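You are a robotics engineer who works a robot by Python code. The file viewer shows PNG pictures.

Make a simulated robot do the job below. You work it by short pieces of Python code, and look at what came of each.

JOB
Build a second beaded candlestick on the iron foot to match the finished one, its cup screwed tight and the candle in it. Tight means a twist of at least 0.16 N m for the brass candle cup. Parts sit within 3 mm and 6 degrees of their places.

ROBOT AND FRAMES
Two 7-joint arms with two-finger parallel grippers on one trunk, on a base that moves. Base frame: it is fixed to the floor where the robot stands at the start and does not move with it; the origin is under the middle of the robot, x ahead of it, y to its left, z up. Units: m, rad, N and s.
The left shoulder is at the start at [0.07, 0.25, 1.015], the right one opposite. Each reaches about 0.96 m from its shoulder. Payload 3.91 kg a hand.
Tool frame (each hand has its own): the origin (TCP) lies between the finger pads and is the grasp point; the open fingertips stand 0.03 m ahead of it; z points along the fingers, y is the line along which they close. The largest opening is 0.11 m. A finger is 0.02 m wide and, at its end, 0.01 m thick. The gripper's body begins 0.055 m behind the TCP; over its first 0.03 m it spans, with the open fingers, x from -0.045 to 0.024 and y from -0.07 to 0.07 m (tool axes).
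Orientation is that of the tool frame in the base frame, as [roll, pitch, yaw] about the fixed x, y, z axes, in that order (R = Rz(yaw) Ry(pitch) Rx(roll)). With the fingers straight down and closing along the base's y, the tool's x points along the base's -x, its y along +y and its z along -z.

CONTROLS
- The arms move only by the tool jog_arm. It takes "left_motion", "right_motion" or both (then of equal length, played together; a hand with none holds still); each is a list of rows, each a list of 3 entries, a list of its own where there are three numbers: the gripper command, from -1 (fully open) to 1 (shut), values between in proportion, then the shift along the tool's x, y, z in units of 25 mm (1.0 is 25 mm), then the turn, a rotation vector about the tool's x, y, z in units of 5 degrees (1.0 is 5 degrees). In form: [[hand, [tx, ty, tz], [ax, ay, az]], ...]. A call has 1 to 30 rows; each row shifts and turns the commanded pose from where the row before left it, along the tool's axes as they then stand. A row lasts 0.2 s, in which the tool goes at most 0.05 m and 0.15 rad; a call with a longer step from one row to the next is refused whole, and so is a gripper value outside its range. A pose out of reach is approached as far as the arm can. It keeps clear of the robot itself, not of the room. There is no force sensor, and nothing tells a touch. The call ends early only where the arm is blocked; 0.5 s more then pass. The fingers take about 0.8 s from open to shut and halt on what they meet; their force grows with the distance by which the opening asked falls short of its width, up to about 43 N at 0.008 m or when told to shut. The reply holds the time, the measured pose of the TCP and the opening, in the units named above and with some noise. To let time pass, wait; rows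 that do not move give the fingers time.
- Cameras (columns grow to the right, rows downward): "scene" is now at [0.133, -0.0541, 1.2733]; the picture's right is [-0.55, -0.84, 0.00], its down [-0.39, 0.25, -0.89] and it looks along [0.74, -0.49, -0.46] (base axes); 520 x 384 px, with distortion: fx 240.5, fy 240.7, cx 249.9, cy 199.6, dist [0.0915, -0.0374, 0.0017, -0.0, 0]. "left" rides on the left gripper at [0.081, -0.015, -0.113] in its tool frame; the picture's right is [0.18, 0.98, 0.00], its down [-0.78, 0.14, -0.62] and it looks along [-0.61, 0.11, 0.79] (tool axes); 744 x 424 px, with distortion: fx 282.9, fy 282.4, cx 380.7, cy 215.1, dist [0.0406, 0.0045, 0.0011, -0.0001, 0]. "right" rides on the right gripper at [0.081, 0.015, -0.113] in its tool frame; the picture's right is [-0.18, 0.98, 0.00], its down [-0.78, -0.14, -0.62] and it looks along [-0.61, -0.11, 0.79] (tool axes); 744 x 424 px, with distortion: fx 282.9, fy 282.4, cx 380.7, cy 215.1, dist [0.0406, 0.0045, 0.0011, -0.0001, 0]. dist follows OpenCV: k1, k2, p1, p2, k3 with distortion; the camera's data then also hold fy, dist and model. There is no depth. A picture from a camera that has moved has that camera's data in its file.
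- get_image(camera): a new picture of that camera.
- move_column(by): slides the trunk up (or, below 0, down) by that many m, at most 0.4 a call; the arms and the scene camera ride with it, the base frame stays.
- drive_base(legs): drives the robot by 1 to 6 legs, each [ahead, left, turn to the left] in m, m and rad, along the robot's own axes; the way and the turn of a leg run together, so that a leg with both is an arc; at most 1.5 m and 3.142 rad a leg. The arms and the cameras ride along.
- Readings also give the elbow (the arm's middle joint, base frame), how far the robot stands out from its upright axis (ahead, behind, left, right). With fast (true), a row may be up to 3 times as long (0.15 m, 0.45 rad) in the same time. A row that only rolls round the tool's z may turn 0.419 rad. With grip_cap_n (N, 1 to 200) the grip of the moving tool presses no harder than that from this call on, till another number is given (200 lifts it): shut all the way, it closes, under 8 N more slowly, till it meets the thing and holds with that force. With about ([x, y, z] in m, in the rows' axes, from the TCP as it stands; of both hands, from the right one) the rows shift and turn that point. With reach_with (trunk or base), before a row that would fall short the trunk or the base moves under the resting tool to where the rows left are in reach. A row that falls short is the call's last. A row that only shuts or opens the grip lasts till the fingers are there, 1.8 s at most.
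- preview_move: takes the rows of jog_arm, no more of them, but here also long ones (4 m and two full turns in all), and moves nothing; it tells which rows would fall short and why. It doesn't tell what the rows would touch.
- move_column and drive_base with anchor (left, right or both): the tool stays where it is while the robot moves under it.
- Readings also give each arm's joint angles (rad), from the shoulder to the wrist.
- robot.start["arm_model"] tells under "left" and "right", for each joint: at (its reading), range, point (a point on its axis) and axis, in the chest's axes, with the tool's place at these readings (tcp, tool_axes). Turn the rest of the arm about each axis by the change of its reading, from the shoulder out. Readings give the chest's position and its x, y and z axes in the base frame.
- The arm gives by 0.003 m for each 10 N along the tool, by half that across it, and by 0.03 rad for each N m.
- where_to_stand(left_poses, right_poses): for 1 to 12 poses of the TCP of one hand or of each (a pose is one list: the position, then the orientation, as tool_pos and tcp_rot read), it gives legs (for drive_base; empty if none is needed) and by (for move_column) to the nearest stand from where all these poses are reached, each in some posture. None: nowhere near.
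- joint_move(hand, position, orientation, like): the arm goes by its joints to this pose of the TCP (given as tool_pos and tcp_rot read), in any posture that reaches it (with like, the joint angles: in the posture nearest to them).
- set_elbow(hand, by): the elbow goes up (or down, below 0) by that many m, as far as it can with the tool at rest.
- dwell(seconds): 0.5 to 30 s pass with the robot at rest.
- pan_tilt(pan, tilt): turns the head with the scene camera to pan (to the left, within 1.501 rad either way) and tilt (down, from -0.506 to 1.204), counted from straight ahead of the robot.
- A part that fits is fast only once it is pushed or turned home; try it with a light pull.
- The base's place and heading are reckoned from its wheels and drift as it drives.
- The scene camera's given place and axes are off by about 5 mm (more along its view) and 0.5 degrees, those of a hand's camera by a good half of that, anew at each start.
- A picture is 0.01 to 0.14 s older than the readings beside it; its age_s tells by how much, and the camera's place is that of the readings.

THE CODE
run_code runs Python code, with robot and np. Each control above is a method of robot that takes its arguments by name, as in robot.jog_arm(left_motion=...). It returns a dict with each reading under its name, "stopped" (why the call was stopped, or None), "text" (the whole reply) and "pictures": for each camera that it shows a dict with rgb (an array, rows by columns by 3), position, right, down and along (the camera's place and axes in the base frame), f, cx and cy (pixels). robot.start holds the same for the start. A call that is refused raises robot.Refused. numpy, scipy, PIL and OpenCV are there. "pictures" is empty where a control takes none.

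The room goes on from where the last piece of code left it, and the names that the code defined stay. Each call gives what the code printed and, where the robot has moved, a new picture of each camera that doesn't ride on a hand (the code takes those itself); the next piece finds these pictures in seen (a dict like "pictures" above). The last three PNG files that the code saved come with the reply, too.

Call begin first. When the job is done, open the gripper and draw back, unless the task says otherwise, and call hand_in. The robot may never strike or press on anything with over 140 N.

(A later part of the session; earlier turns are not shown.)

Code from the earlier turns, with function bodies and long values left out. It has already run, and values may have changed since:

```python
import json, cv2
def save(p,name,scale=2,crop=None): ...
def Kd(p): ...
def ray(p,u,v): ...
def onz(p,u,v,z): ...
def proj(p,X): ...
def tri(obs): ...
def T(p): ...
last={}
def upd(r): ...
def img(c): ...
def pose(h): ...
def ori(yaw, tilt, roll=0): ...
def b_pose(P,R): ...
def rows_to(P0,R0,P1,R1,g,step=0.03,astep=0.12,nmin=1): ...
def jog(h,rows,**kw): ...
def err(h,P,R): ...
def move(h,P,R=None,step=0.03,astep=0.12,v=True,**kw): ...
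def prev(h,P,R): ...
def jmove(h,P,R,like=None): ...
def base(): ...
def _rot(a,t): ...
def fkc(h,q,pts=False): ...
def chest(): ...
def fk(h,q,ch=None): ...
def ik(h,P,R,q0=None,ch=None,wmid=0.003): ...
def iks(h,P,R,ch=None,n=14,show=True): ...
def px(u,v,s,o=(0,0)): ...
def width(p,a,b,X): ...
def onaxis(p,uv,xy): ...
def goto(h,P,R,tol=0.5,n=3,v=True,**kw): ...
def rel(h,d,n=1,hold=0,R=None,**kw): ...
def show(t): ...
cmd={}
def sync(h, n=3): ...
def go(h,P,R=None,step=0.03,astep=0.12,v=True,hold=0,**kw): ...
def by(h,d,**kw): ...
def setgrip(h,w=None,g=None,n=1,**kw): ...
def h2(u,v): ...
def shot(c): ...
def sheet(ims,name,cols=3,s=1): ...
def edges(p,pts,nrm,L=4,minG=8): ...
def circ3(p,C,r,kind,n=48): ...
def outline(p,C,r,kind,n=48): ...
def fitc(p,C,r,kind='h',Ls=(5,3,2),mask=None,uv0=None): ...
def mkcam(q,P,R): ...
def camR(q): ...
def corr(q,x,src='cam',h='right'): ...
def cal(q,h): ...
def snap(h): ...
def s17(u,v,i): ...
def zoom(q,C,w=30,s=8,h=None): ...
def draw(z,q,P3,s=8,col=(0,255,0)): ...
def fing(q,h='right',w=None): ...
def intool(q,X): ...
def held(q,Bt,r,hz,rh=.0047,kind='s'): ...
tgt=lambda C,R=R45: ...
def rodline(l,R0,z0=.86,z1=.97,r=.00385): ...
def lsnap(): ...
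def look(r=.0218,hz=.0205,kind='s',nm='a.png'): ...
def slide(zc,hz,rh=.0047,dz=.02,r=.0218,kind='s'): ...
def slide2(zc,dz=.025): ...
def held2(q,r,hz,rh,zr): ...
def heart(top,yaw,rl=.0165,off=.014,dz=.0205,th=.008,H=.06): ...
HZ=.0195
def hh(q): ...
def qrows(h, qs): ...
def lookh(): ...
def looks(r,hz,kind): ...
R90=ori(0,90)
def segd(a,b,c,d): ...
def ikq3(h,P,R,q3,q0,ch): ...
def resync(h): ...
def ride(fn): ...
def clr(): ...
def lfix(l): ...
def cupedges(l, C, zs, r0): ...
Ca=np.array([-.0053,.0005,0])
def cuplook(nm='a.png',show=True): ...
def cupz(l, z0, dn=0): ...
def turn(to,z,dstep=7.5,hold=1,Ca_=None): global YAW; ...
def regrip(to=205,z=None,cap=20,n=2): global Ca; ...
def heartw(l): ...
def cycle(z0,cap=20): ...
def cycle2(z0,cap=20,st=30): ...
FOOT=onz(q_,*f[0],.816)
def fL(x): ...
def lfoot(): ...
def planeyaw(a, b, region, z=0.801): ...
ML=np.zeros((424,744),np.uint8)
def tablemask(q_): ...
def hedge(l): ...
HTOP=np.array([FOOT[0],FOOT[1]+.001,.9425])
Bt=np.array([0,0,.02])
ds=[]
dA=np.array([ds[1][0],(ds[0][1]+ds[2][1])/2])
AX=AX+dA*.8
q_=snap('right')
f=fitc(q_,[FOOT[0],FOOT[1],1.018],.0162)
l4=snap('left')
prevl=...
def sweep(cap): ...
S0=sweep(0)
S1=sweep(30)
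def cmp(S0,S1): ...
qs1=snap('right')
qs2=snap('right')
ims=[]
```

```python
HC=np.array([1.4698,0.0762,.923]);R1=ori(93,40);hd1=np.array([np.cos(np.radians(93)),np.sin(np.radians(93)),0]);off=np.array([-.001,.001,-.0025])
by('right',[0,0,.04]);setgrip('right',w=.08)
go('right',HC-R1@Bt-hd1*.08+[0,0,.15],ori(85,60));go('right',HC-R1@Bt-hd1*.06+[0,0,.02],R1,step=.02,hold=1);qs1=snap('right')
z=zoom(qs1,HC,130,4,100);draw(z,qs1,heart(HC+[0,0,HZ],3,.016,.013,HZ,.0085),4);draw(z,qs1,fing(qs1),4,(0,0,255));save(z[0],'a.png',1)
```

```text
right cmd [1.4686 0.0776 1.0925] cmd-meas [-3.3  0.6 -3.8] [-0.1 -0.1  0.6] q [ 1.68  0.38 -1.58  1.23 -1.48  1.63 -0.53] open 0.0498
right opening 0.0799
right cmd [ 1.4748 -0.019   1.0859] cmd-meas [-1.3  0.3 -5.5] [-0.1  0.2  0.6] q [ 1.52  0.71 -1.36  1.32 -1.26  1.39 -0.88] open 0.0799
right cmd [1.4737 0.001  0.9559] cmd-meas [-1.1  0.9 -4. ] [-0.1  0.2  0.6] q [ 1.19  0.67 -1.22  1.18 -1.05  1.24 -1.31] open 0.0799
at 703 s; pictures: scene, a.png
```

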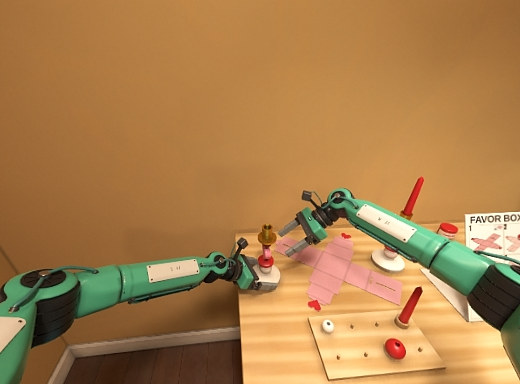

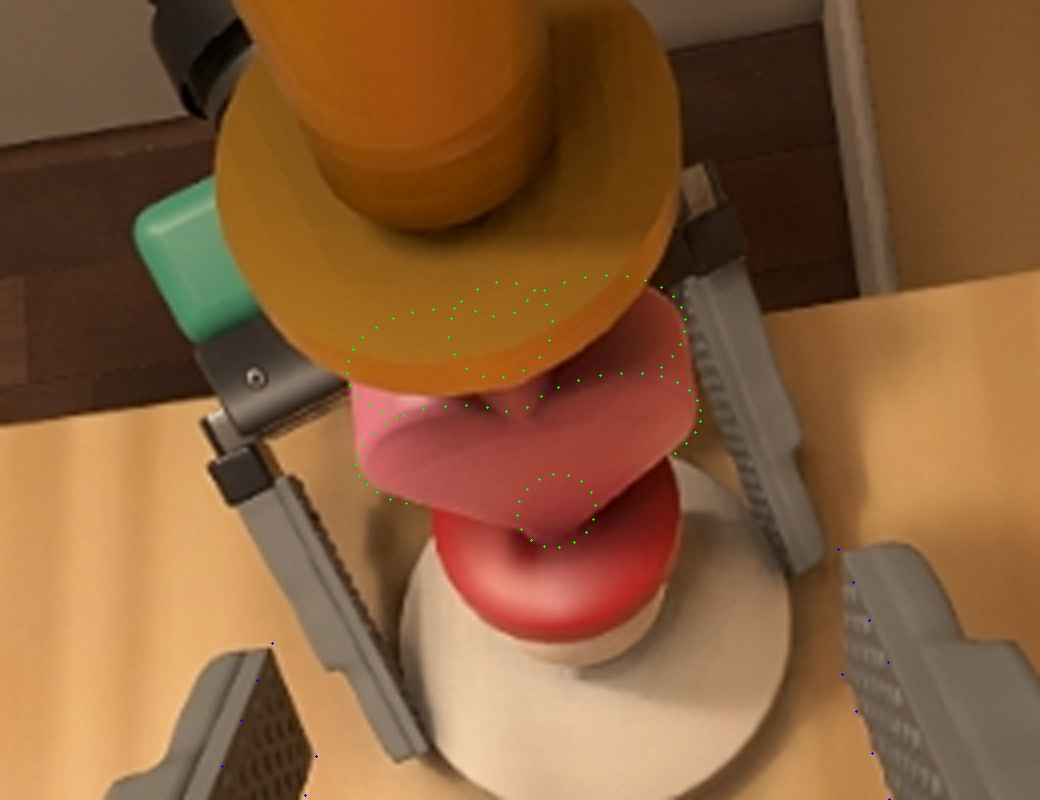

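```python
off=np.array([-.0018,.001,-.0035])
go('right',HC-R1@Bt+off-hd1*.02,R1,step=.012,hold=1)
go('right',HC-R1@Bt+off,R1,step=.008,hold=1);qa=snap('right');print(intool(qa,HC))
l5=snap('left');setgrip('right',g=1,n=3,grip_cap_n=14)
for y in(88,83,78,72,66):
    R=ori(y,40);go('right',HC-R@Bt+off,R,astep=.03,hold=1);t=planeyaw(l5,snap('left'),ML);print('    left twist',t)
    if abs(t[0])>.6 or last['right_opening']>.0585: print('resists');break
setgrip('right',w=.08,n=2);qa=snap('right')
by('right',-cmd['right'][1][:,2]*.06,step=.012);qs1=snap('right')
z=zoom(qs1,HC,130,4,100);draw(z,qs1,heart(HC+[0,0,HZ],-23,.016,.013,HZ,.0085),4);save(z[0],'a.png',1)
```

```text
right cmd [1.4698 0.0419 0.9324] cmd-meas [-1.8  2.2 -2.6] [-0.1  0.2  0.6] q [ 1.16  0.62 -1.25  1.18 -1.08  1.16 -1.29] open 0.0799
right cmd [1.4688 0.0619 0.9324] cmd-meas [-1.   1.4 -2.1] [-0.1  0.2  0.6] q [ 1.16  0.59 -1.26  1.19 -1.09  1.14 -1.27] open 0.0799
[ 0.0014 -0.0003  0.0196]
right opening 0.0569
right cmd [1.4675 0.0619 0.9324] cmd-meas [-2.1  0.4 -3.1] [-0.  -0.1  0.2] q [ 1.16  0.62 -1.26  1.25 -1.12  1.06 -1.17] open 0.0572
    left twist (np.float64(-0.55), array([-0.17, -0.31]), 31, np.float64(0.193))
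right cmd [1.4661 0.062  0.9324] cmd-meas [-0.7  1.8 -2.4] [ 0.2 -0.2 -0.7] q [ 1.15  0.65 -1.28  1.31 -1.16  0.99 -1.08] open 0.0576
    left twist (np.float64(-0.827), array([-0.3 , -0.57]), 29, np.float64(0.278))
resists
right opening 0.0797
right cmd [1.4605 0.0164 0.9709] cmd-meas [ 0.5  1.3 -2.9] [0.1 0.3 0.6] q [ 1.18  0.75 -1.24  1.38 -1.13  1.03 -1.06] open 0.0797
at 713 s; pictures: scene, a.png
```

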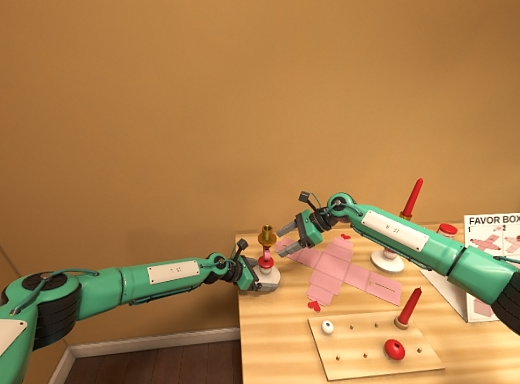

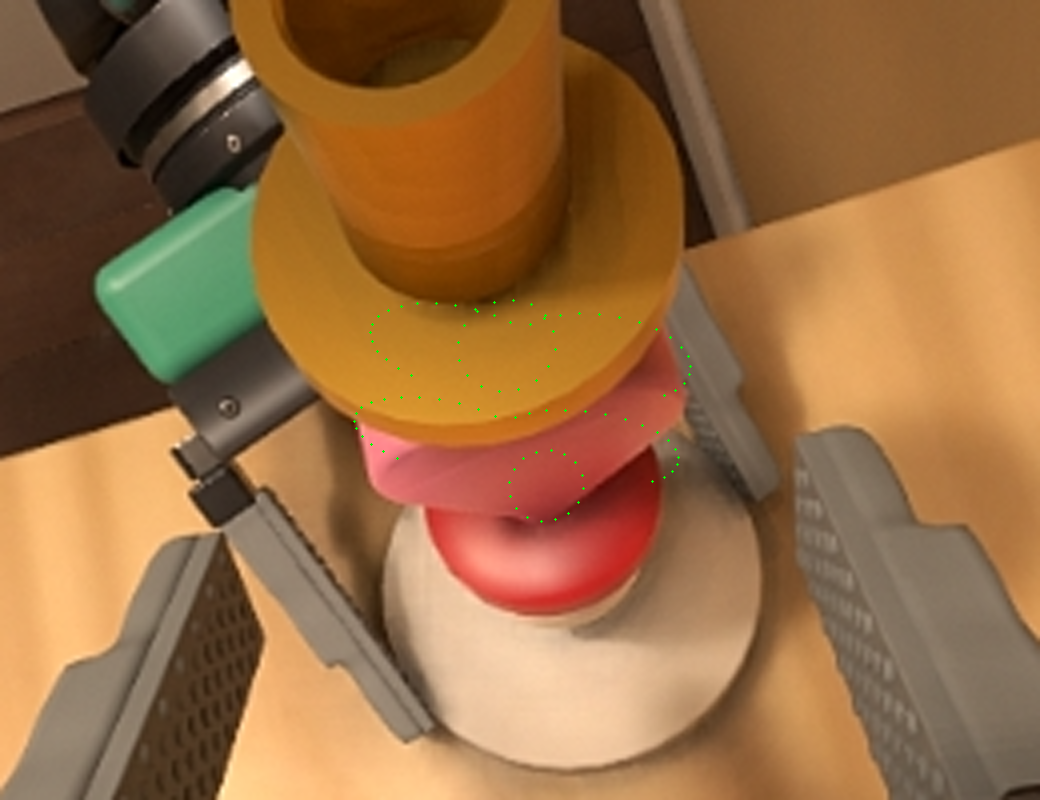

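```python
go('right',[1.45,0.0,1.10],ori(60,60));setgrip('right',w=.05)
go('right',[AX[0],AX[1],1.085],R90);YAW=0.
turn(-100.,1.06,dstep=8.4);turn(-100.1,1.0225);q_=snap('right')
f=fitc(q_,[FOOT[0],FOOT[1],1.018],.0162);it=intool(q_,onz(q_,*f[0],1.018));print(f,it)
assert abs(it[1])<.003
l2=snap('left');setgrip('right',g=1,n=3,grip_cap_n=36);prevl=snap('left')
for yw in(-90,-80,-60,-20,40,100,160,200):
    turn(float(yw),1.0225+.00125*(yw+100)/360,dstep=4,hold=1);l=snap('left')
    a_,b_=[cv2.GaussianBlur(x['rgb'][0:110,330:640].astype(np.float32),(5,5),0) for x in(prevl,l)]
    ch=int((np.abs(a_-b_*a_.mean()/b_.mean()).max(2)>25).sum());prevl=l
    print('      left twist',planeyaw(l2,l,ML),'changed',ch)
setgrip('right',w=.05,n=2);by('right',[0,0,.03]);turn(15.,1.0535,dstep=8.4);qs1=snap('right')
ims=[]
for y in(20,25,30):
    z=zoom(qs1,(380,95),40,7,35);draw(z,qs1,heart(HC+[0,0,HZ],y,.016,.013,HZ,.0085),7);ims.append(z[0])
sheet(ims,'a.png',3)
```

```text
right cmd [1.45 0.   1.1 ] cmd-meas [-1.9 -0.7 -3.8] [-0.1  0.2  0.6] q [ 1.59  0.79 -1.44  1.58 -1.44  1.2  -0.26] open 0.0797
right opening 0.0495
right cmd [1.4689 0.0775 1.085 ] cmd-meas [ 0.3  0.2 -3.1] [-0.1  0.1  0.6] q [ 1.71  0.38 -1.61  1.24 -1.46  1.62  0.87] open 0.0495
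yaw -100.0 cmd-meas [-0.7  0.5 -3. ] [-0.16  0.06  0.78] q7 2.613 open 0.0495
yaw -100.1 cmd-meas [-1.   0.4 -3.2] [-0.16  0.06  0.34] q7 2.615 open 0.0495
(array([378.8059, 194.252 ]), np.float64(-0.42684116246123766), np.float64(0.875)) [0.0027 0.001  0.0082]
right opening 0.0308
yaw -90.0 cmd-meas [-0.5  0.7 -3.1] [-0.29 -0.15  1.1 ] q7 2.449 open 0.0308
      left twist (np.float64(0.466), array([-0.33, -0.39]), 33, np.float64(0.084)) changed 151
yaw -80.0 cmd-meas [-0.5  0.7 -3. ] [ 0.02 -0.09  0.62] q7 2.265 open 0.0308
      left twist (np.float64(0.487), array([-0.54, -0.48]), 33, np.float64(0.118)) changed 260
yaw -60.0 cmd-meas [-0.8  1.4 -4. ] [ 0.25 -0.09  0.56] q7 1.92 open 0.0308
      left twist (np.float64(0.503), array([-0.55, -0.8 ]), 33, np.float64(0.269)) changed 485
yaw -20.0 cmd-meas [ 1.   1.8 -3.9] [ 0.13 -0.23  0.74] q7 1.225 open 0.0308
      left twist (np.float64(0.3), array([-0.26, -0.94]), 33, np.float64(0.206)) changed 797
yaw 40.0 cmd-meas [-2.4  1.9 -4.8] [ 0.22 -0.04  0.87] q7 0.18 open 0.0305
      left twist (np.float64(0.565), array([-1.27, -1.01]), 33, np.float64(0.306)) changed 873
yaw 100.0 cmd-meas [-1.   1.8 -2.8] [ 0.19 -0.12  0.36] q7 -0.876 open 0.0305
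      left twist (np.float64(0.257), array([-0.17, -0.11]), 33, np.float64(0.174)) changed 221
yaw 160.0 cmd-meas [-0.8  1.4 -2.6] [0.14 0.13 0.37] q7 -1.922 open 0.0305
      left twist (np.float64(0.267), array([-0.01,  0.52]), 33, np.float64(0.107)) changed 0
yaw 200.0 cmd-meas [-0.5  1.1 -2.7] [0.14 0.05 0.38] q7 -2.616 open 0.0305
      left twist (np.float64(0.084), array([0.37, 0.18]), 33, np.float64(0.095)) changed 0
right opening 0.0505
right cmd [1.469  0.0773 1.0535] cmd-meas [ 0.6  0.5 -3.1] [0.1 0.  0.4] q [ 1.63  0.39 -1.59  1.25 -1.53  1.59 -2.62] open 0.0505
yaw 15.0 cmd-meas [-2.   1.8 -2.9] [0.04 0.19 0.62] q7 0.613 open 0.0505
at 749 s; pictures: scene, a.png
```

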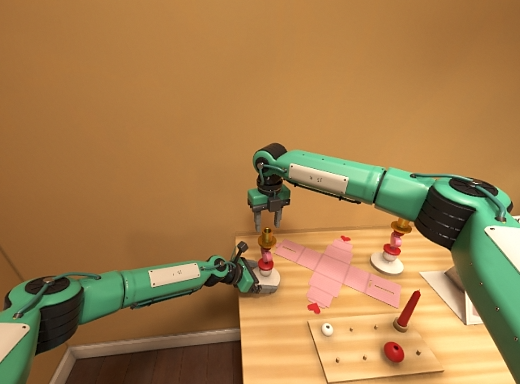

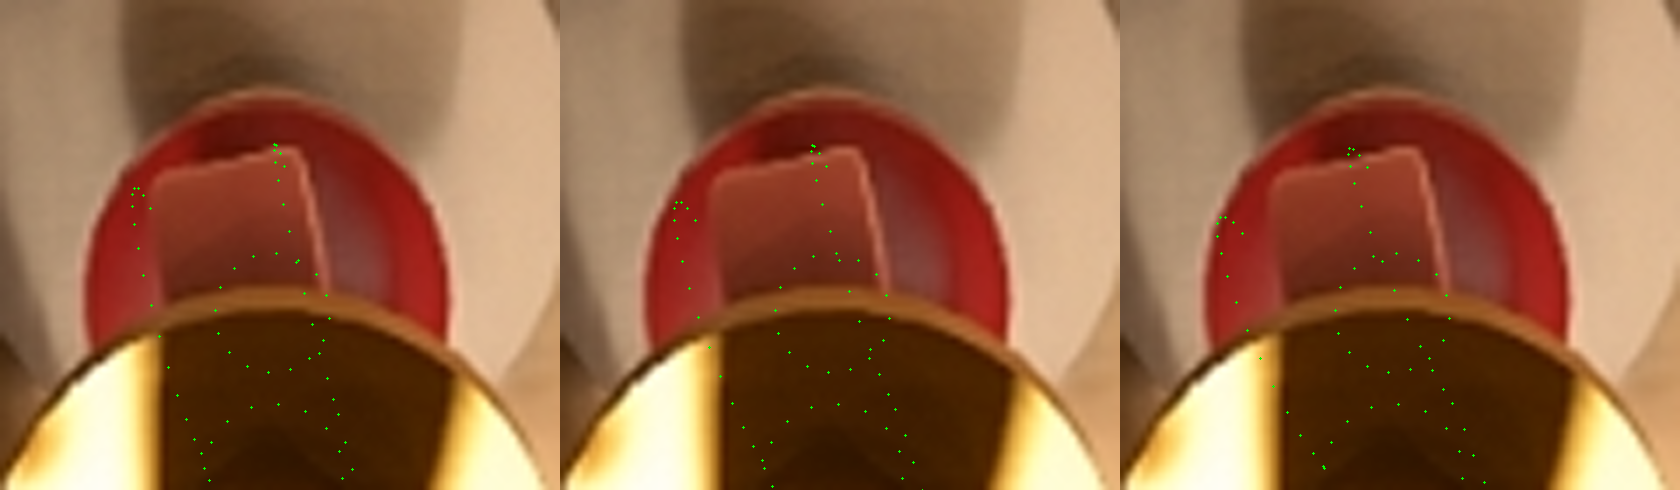

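```python
l=snap('left'); r=snap('right'); s=img('scene')
save(l,'l.png',2); save(r,'r.png',2); save(s,'s.png',2)
print(cmd, YAW, AX)
```

```text
{'right': (array([1.4688, 0.0778, 1.0535]), array([[ 0.9659,  0.2588,  0.    ],
       [ 0.2588, -0.9659,  0.    ],
       [ 0.    ,  0.    , -1.    ]])), 'left': (array([1.4626, 0.0912, 0.8266]), array([[ 0.1812, -0.9397,  0.29  ],
       [-0.498 , -0.342 , -0.7969],
       [ 0.848 ,  0.    , -0.5299]]))} 15.0 [1.4689 0.0775]
at 749 s; pictures: l.png, r.png, s.png
```

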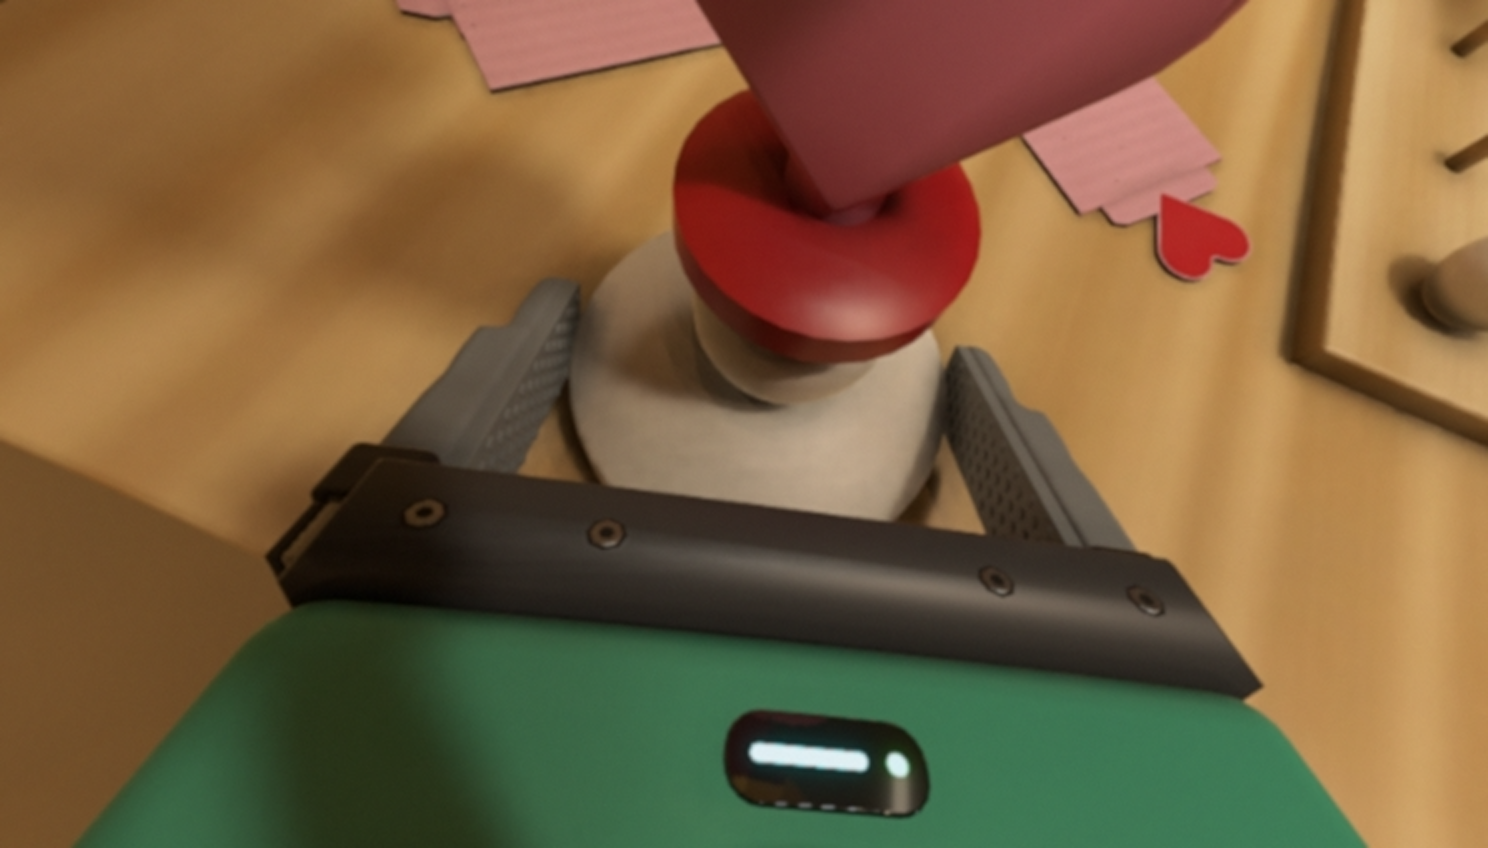

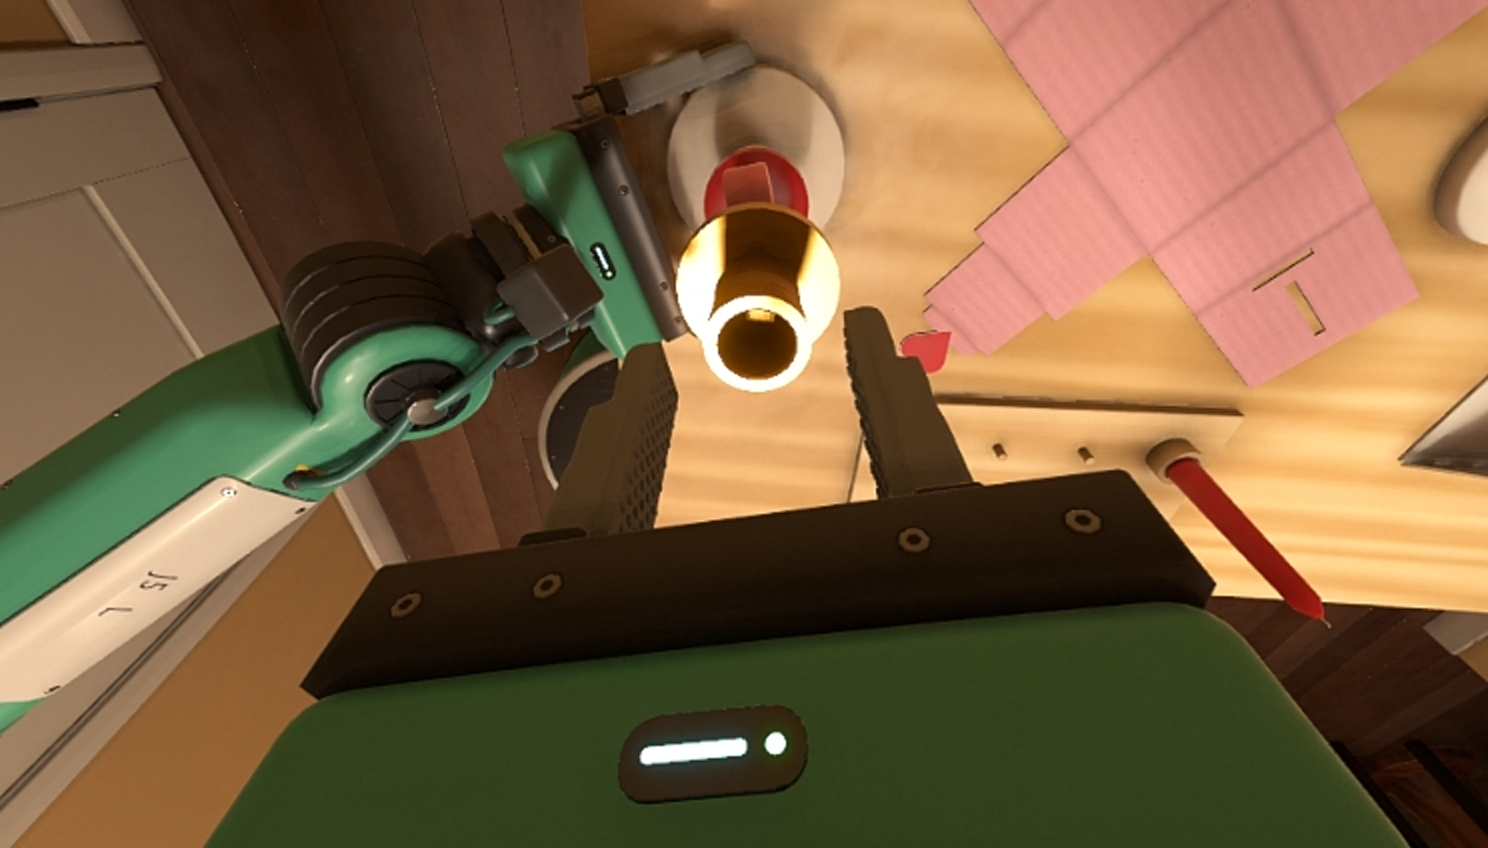

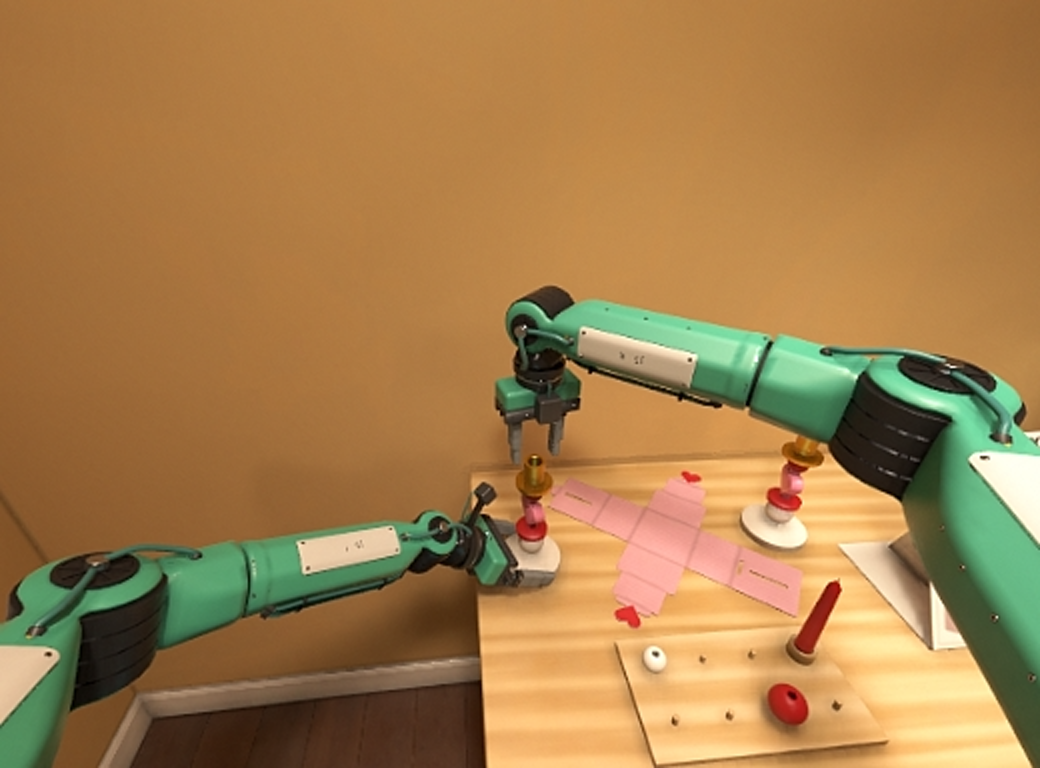

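```python
print(Bt,off,hd1,HZ,Ca, np.round(last['right_joint angles'],2))
by('right',[0,0,.035])
R1=ori(105,40);hd1=np.array([np.cos(np.radians(105)),np.sin(np.radians(105)),0])
setgrip('right',w=.08)
go('right',[1.45,0,1.10],ori(60,60))
go('right',HC-R1@Bt-hd1*.08+[0,0,.15],ori(85,60))
r=snap('right');save(r,'r.png',2)
```

```text
[0.   0.   0.02] [-0.0018  0.001  -0.0035] [-0.0523  0.9986  0.    ] 0.0195 [0.     0.0003 0.    ] [ 1.63  0.39 -1.61  1.25 -1.52  1.57  0.61]
right cmd [1.4688 0.0778 1.0885] cmd-meas [-0.8  1.5 -1.6] [0.3 0.1 0.3] q [ 1.69  0.39 -1.59  1.24 -1.48  1.63  0.61] open 0.0505
right opening 0.0797
right cmd [1.45 0.   1.1 ] cmd-meas [-2.4  2.3 -2.7] [0.1 0.1 0.3] q [ 1.54  0.79 -1.39  1.58 -1.46  1.22 -0.26] open 0.0797
right cmd [ 1.4945 -0.0159  1.0859] cmd-meas [-0.4  1.4 -1.5] [-0.3 -0.2  0.3] q [ 1.5   0.66 -1.33  1.23 -1.27  1.41 -0.92] open 0.0797
at 753 s; pictures: scene, r.png
```

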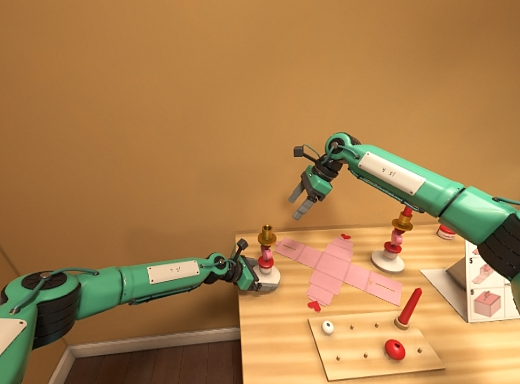

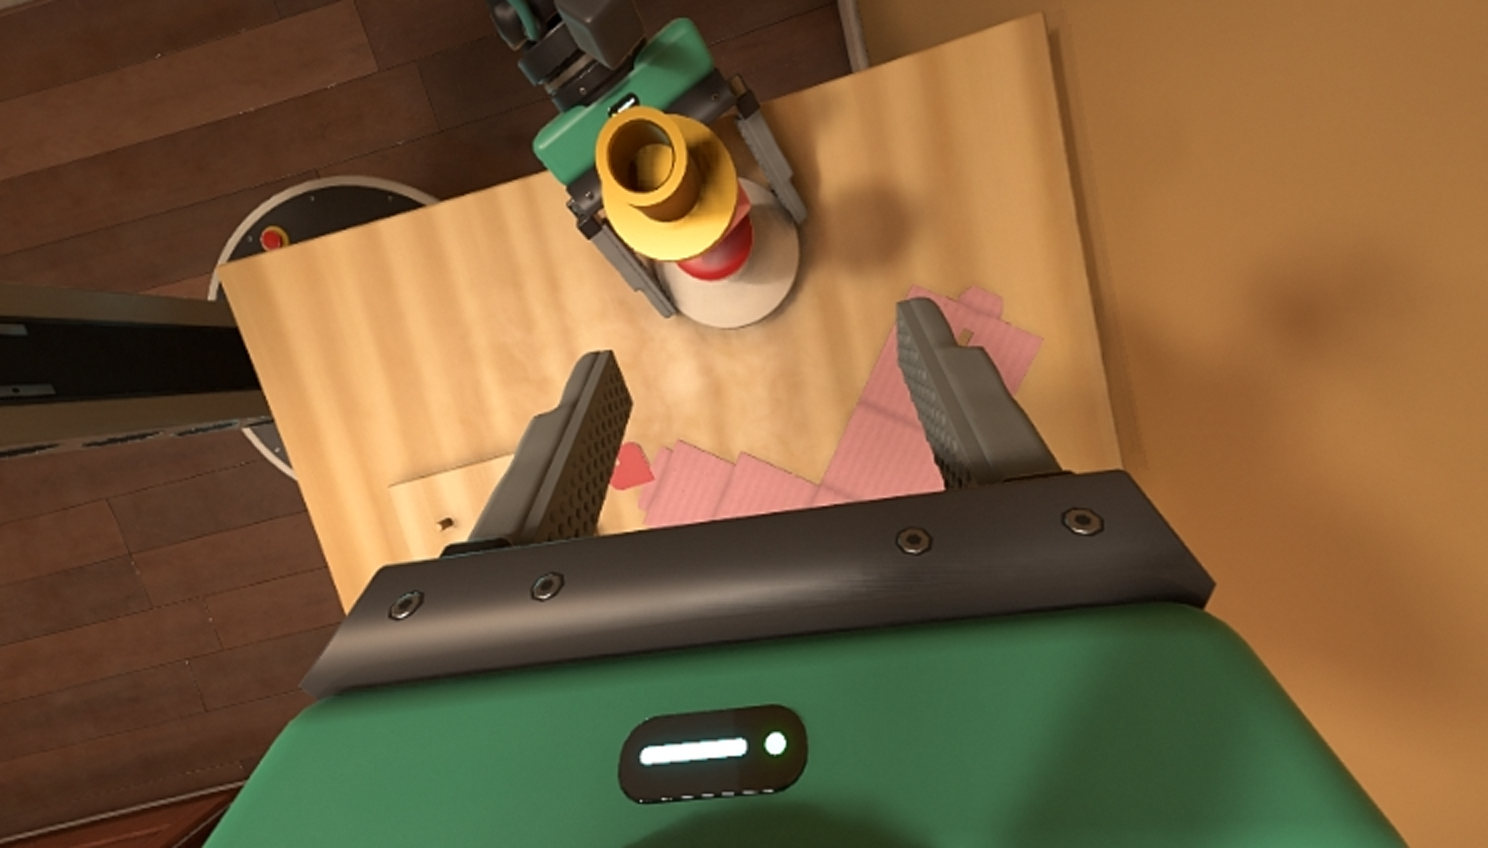

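```python
go('right',HC-R1@Bt-hd1*.06+[0,0,.02],R1)
r=snap('right')
z=zoom(r,HC,60,6)
draw(z,r,heart(HC+[0,0,HZ],15,.016,.013,HZ,.0085),6)
save(z[0],'z.png',1); save(r,'r.png',2)
print(intool(r,HC))
```

```text
right cmd [1.4893 0.0034 0.9559] cmd-meas [-1.1  1.3 -3.2] [-0.  -0.   0.2] q [ 1.23  0.53 -1.22  0.92 -1.03  1.47 -1.55] open 0.0797
[ 0.0225 -0.0011  0.0816]
at 755 s; pictures: scene, z.png, r.png
```

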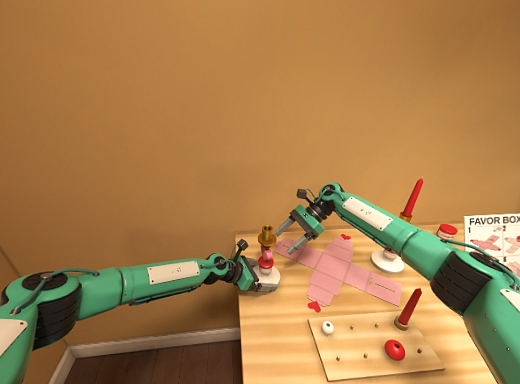

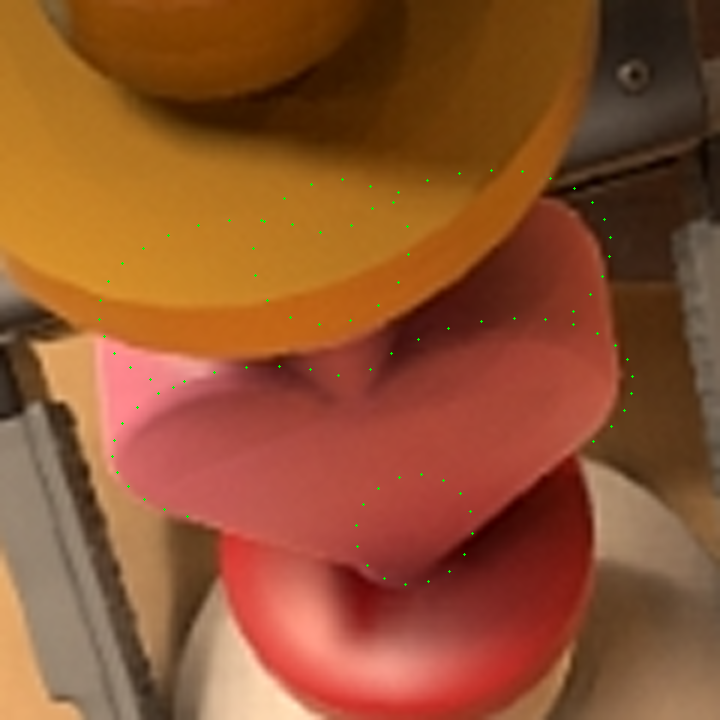

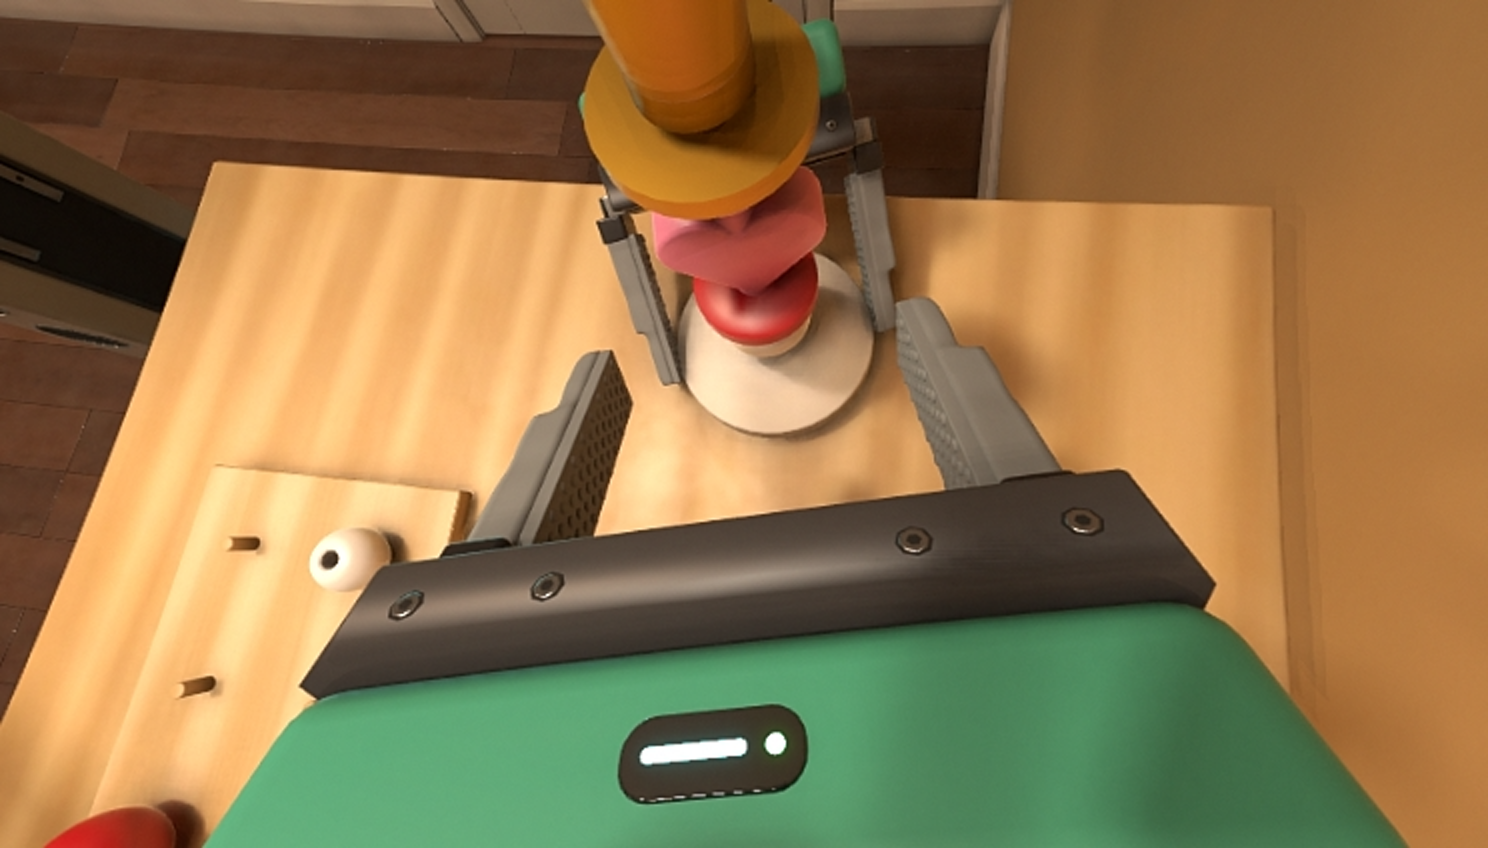

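```python
go('right',HC-R1@Bt+off,R1,step=.012,hold=1)
r0_=snap('right');l0_=snap('left');print(intool(r0_,HC))
setgrip('right',g=1,n=3,grip_cap_n=7)
r1_=snap('right');l1_=snap('left')
sheet([r0_,r1_,l0_,l1_],'z.png',2)
```

```text
right cmd [1.472  0.0624 0.9324] cmd-meas [-2.8  0.1 -0.1] [ 0.3 -0.   0.3] q [ 1.19  0.49 -1.24  1.01 -1.07  1.36 -1.47] open 0.0797
[ 0.002  -0.0006  0.0175]
right opening 0.0568
at 759 s; pictures: scene, z.png
```

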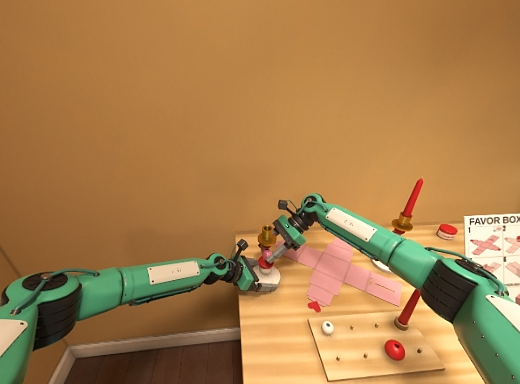

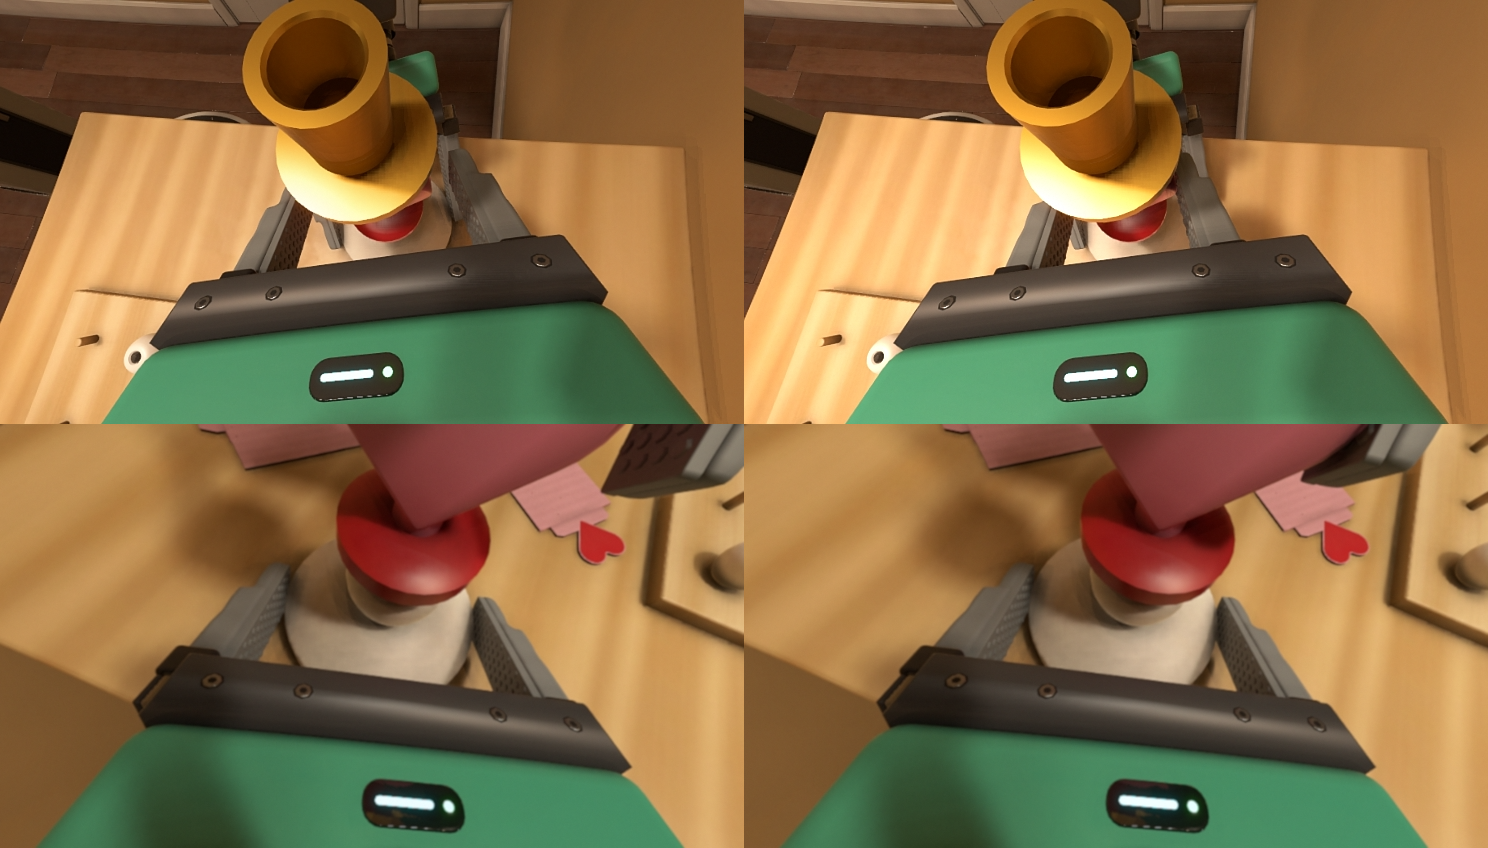

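```python
ims=[]
for y in (99,92,86):
    R=ori(y,40); go('right',HC-R@Bt+off,R,astep=.05,hold=1); ims.append(snap('left'))
setgrip('right',w=.08,n=2); ims.append(snap('left'))
by('right',-R[:,2]*.03,step=.012)
hd2=np.array([np.cos(np.radians(86)),np.sin(np.radians(86)),0])
go('right',HC-R@Bt-hd2*.06+[0,0,.02],R,step=.015,hold=1)
r=snap('right');zs=[]
for y in (2,-4,-10):
    z=zoom(r,HC,60,4);draw(z,r,heart(HC+[0,0,HZ],y,.016,.013,HZ,.0085),4);zs.append(z[0])
sheet(zs,'y.png',3)
sheet(ims,'z.png',2)
```

```text
right cmd [1.4704 0.0621 0.9324] cmd-meas [-1.4 -0.7 -1.3] [ 0.1 -0.   0.3] q [ 1.17  0.54 -1.23  1.1  -1.08  1.26 -1.37] open 0.0568
right cmd [1.4685 0.0619 0.9324] cmd-meas [-1.5  1.4 -0.8] [ 0.  -0.1  0.3] q [ 1.15  0.59 -1.24  1.2  -1.12  1.14 -1.24] open 0.0568
right cmd [1.4669 0.0619 0.9324] cmd-meas [-1.1  1.4 -1.9] [-0.  -0.   0.2] q [ 1.14  0.63 -1.24  1.28 -1.16  1.03 -1.13] open 0.0571
right opening 0.0799
right cmd [1.4653 0.039  0.9516] cmd-meas [-0.2  0.6 -2.9] [-0.   0.1  0.4] q [ 1.17  0.68 -1.25  1.3  -1.12  1.06 -1.13] open 0.0799
right cmd [1.4645 0.0011 0.9559] cmd-meas [-1.2  2.  -1.8] [-0.  -0.1  0.3] q [ 1.16  0.73 -1.22  1.29 -1.09  1.11 -1.18] open 0.0799
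at 766 s; pictures: scene, y.png, z.png
```

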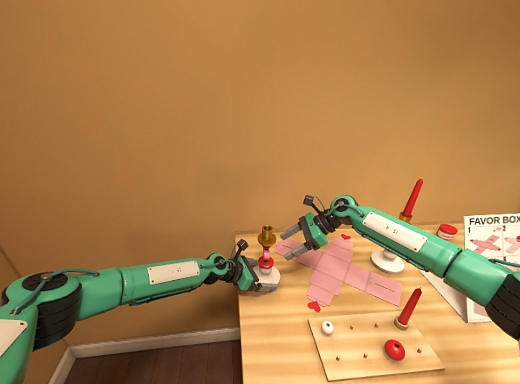

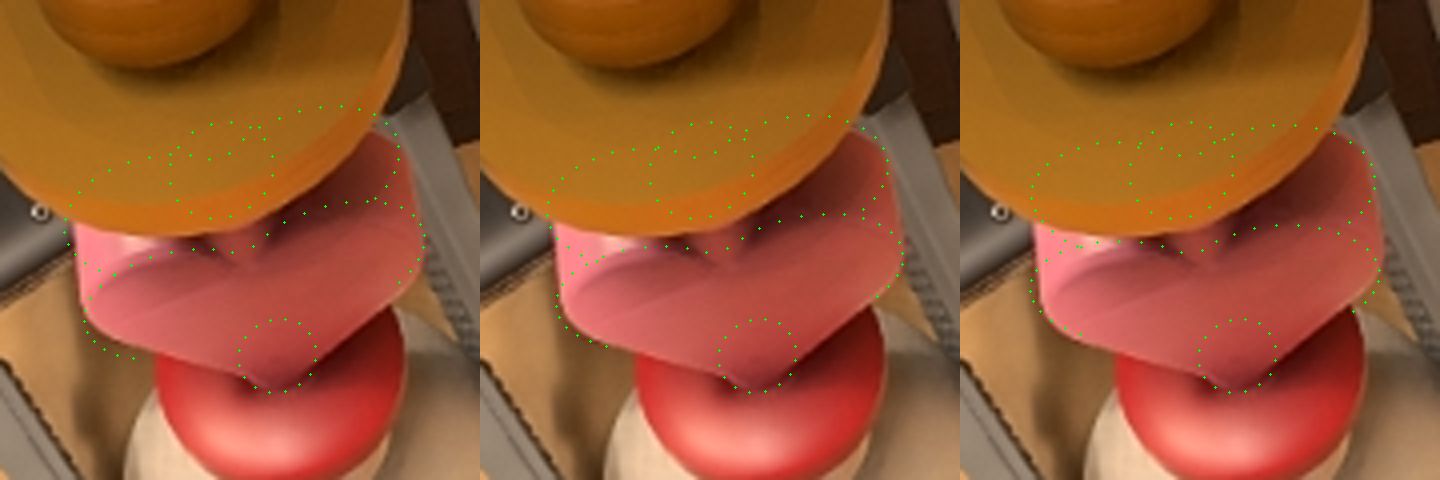

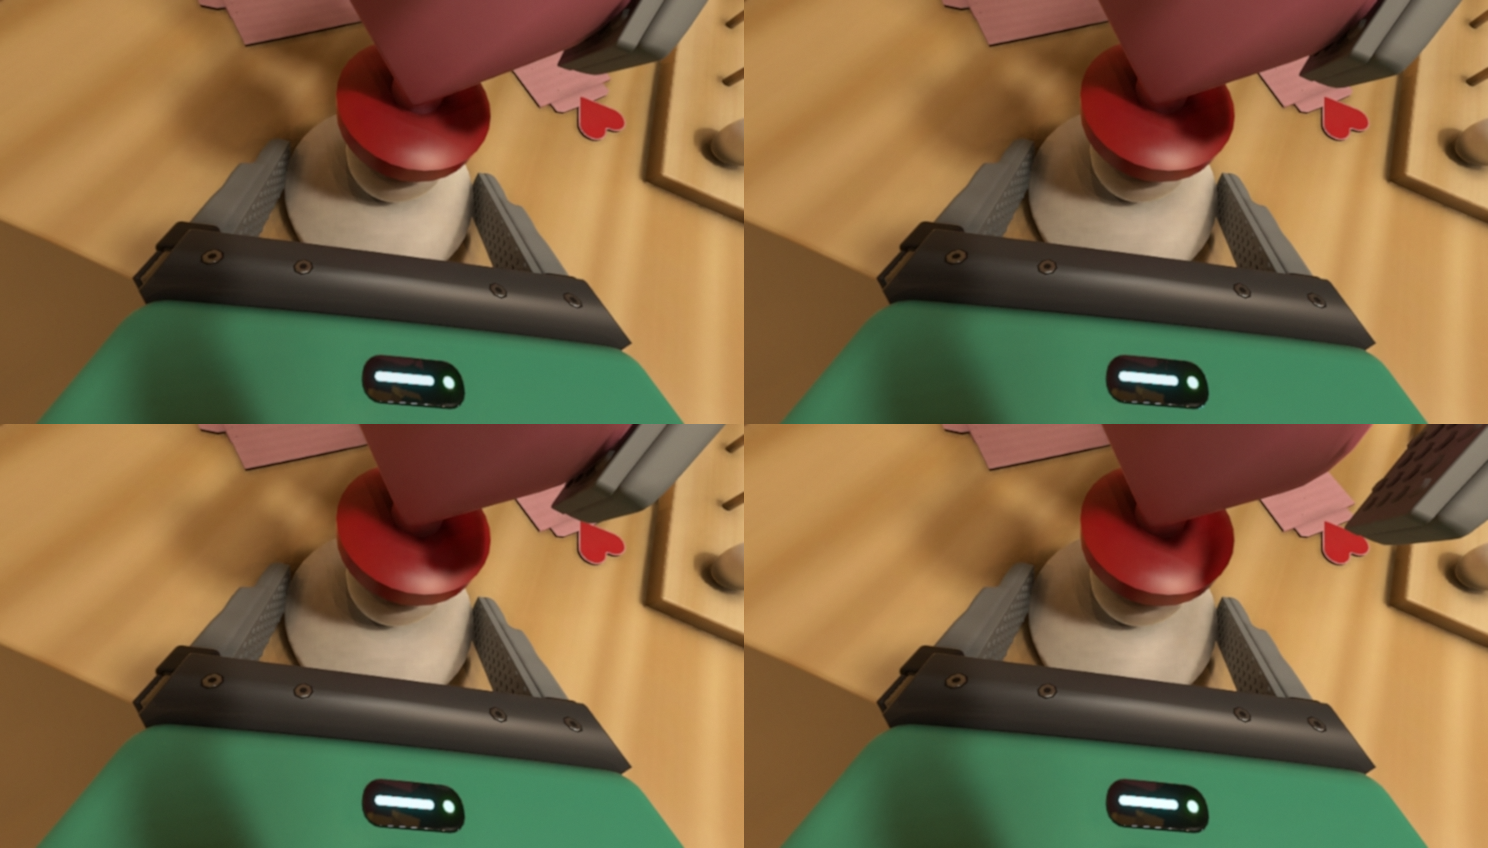

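```python
go('right',HC-R@Bt-hd2*.08+[0,0,.15],ori(80,58))
go('right',[1.45,0,1.10],ori(60,60))
go('right',[AX[0],AX[1],1.085],R90); YAW=0.
setgrip('right',w=.05)
turn(170,1.06,dstep=8.2)
q_=snap('right');f=fitc(q_,[FOOT[0],FOOT[1],1.018],.0162);C_=onz(q_,*f[0],1.018);print(C_,f,intool(q_,C_))
turn(170.1,1.0225)
q_=snap('right');f=fitc(q_,[FOOT[0],FOOT[1],1.018],.0162);C_=onz(q_,*f[0],1.018);print(C_,f,intool(q_,C_))
save(q_,'r.png',2)
```

```text
right cmd [ 1.4632 -0.0189  1.0859] cmd-meas [-0.9  2.7 -1.9] [0.2 0.  0.4] q [ 1.47  0.76 -1.32  1.4  -1.3   1.33 -0.77] open 0.0799
right cmd [1.45 0.   1.1 ] cmd-meas [-0.3  2.2 -3.8] [-0.1  0.1  0.5] q [ 1.56  0.8  -1.41  1.59 -1.45  1.21 -0.26] open 0.0799
right cmd [1.4689 0.0775 1.085 ] cmd-meas [-1.9  1.9 -2. ] [ 0.3 -0.3  0.5] q [ 1.68  0.38 -1.58  1.23 -1.49  1.64  0.86] open 0.0799
right opening 0.0522
yaw 170 cmd-meas [-0.2  1.1 -0.3] [-0.29 -0.12  0.52] q7 -2.098 open 0.05
[1.4678 0.0765 1.018 ] (array([375.8161, 164.8086]), np.float64(0.13811949741061064), np.float64(0.8958333333333334)) [ 0.0019 -0.0009  0.042 ]
yaw 170.1 cmd-meas [-1.4  0.4 -0.4] [-0.06  0.19  0.16] q7 -2.098 open 0.05
[1.4685 0.0765 1.018 ] (array([374.2241, 200.0239]), np.float64(-0.04757522233944801), np.float64(0.875)) [ 0.0015 -0.0015  0.0053]
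at 778 s; pictures: scene, r.png
```

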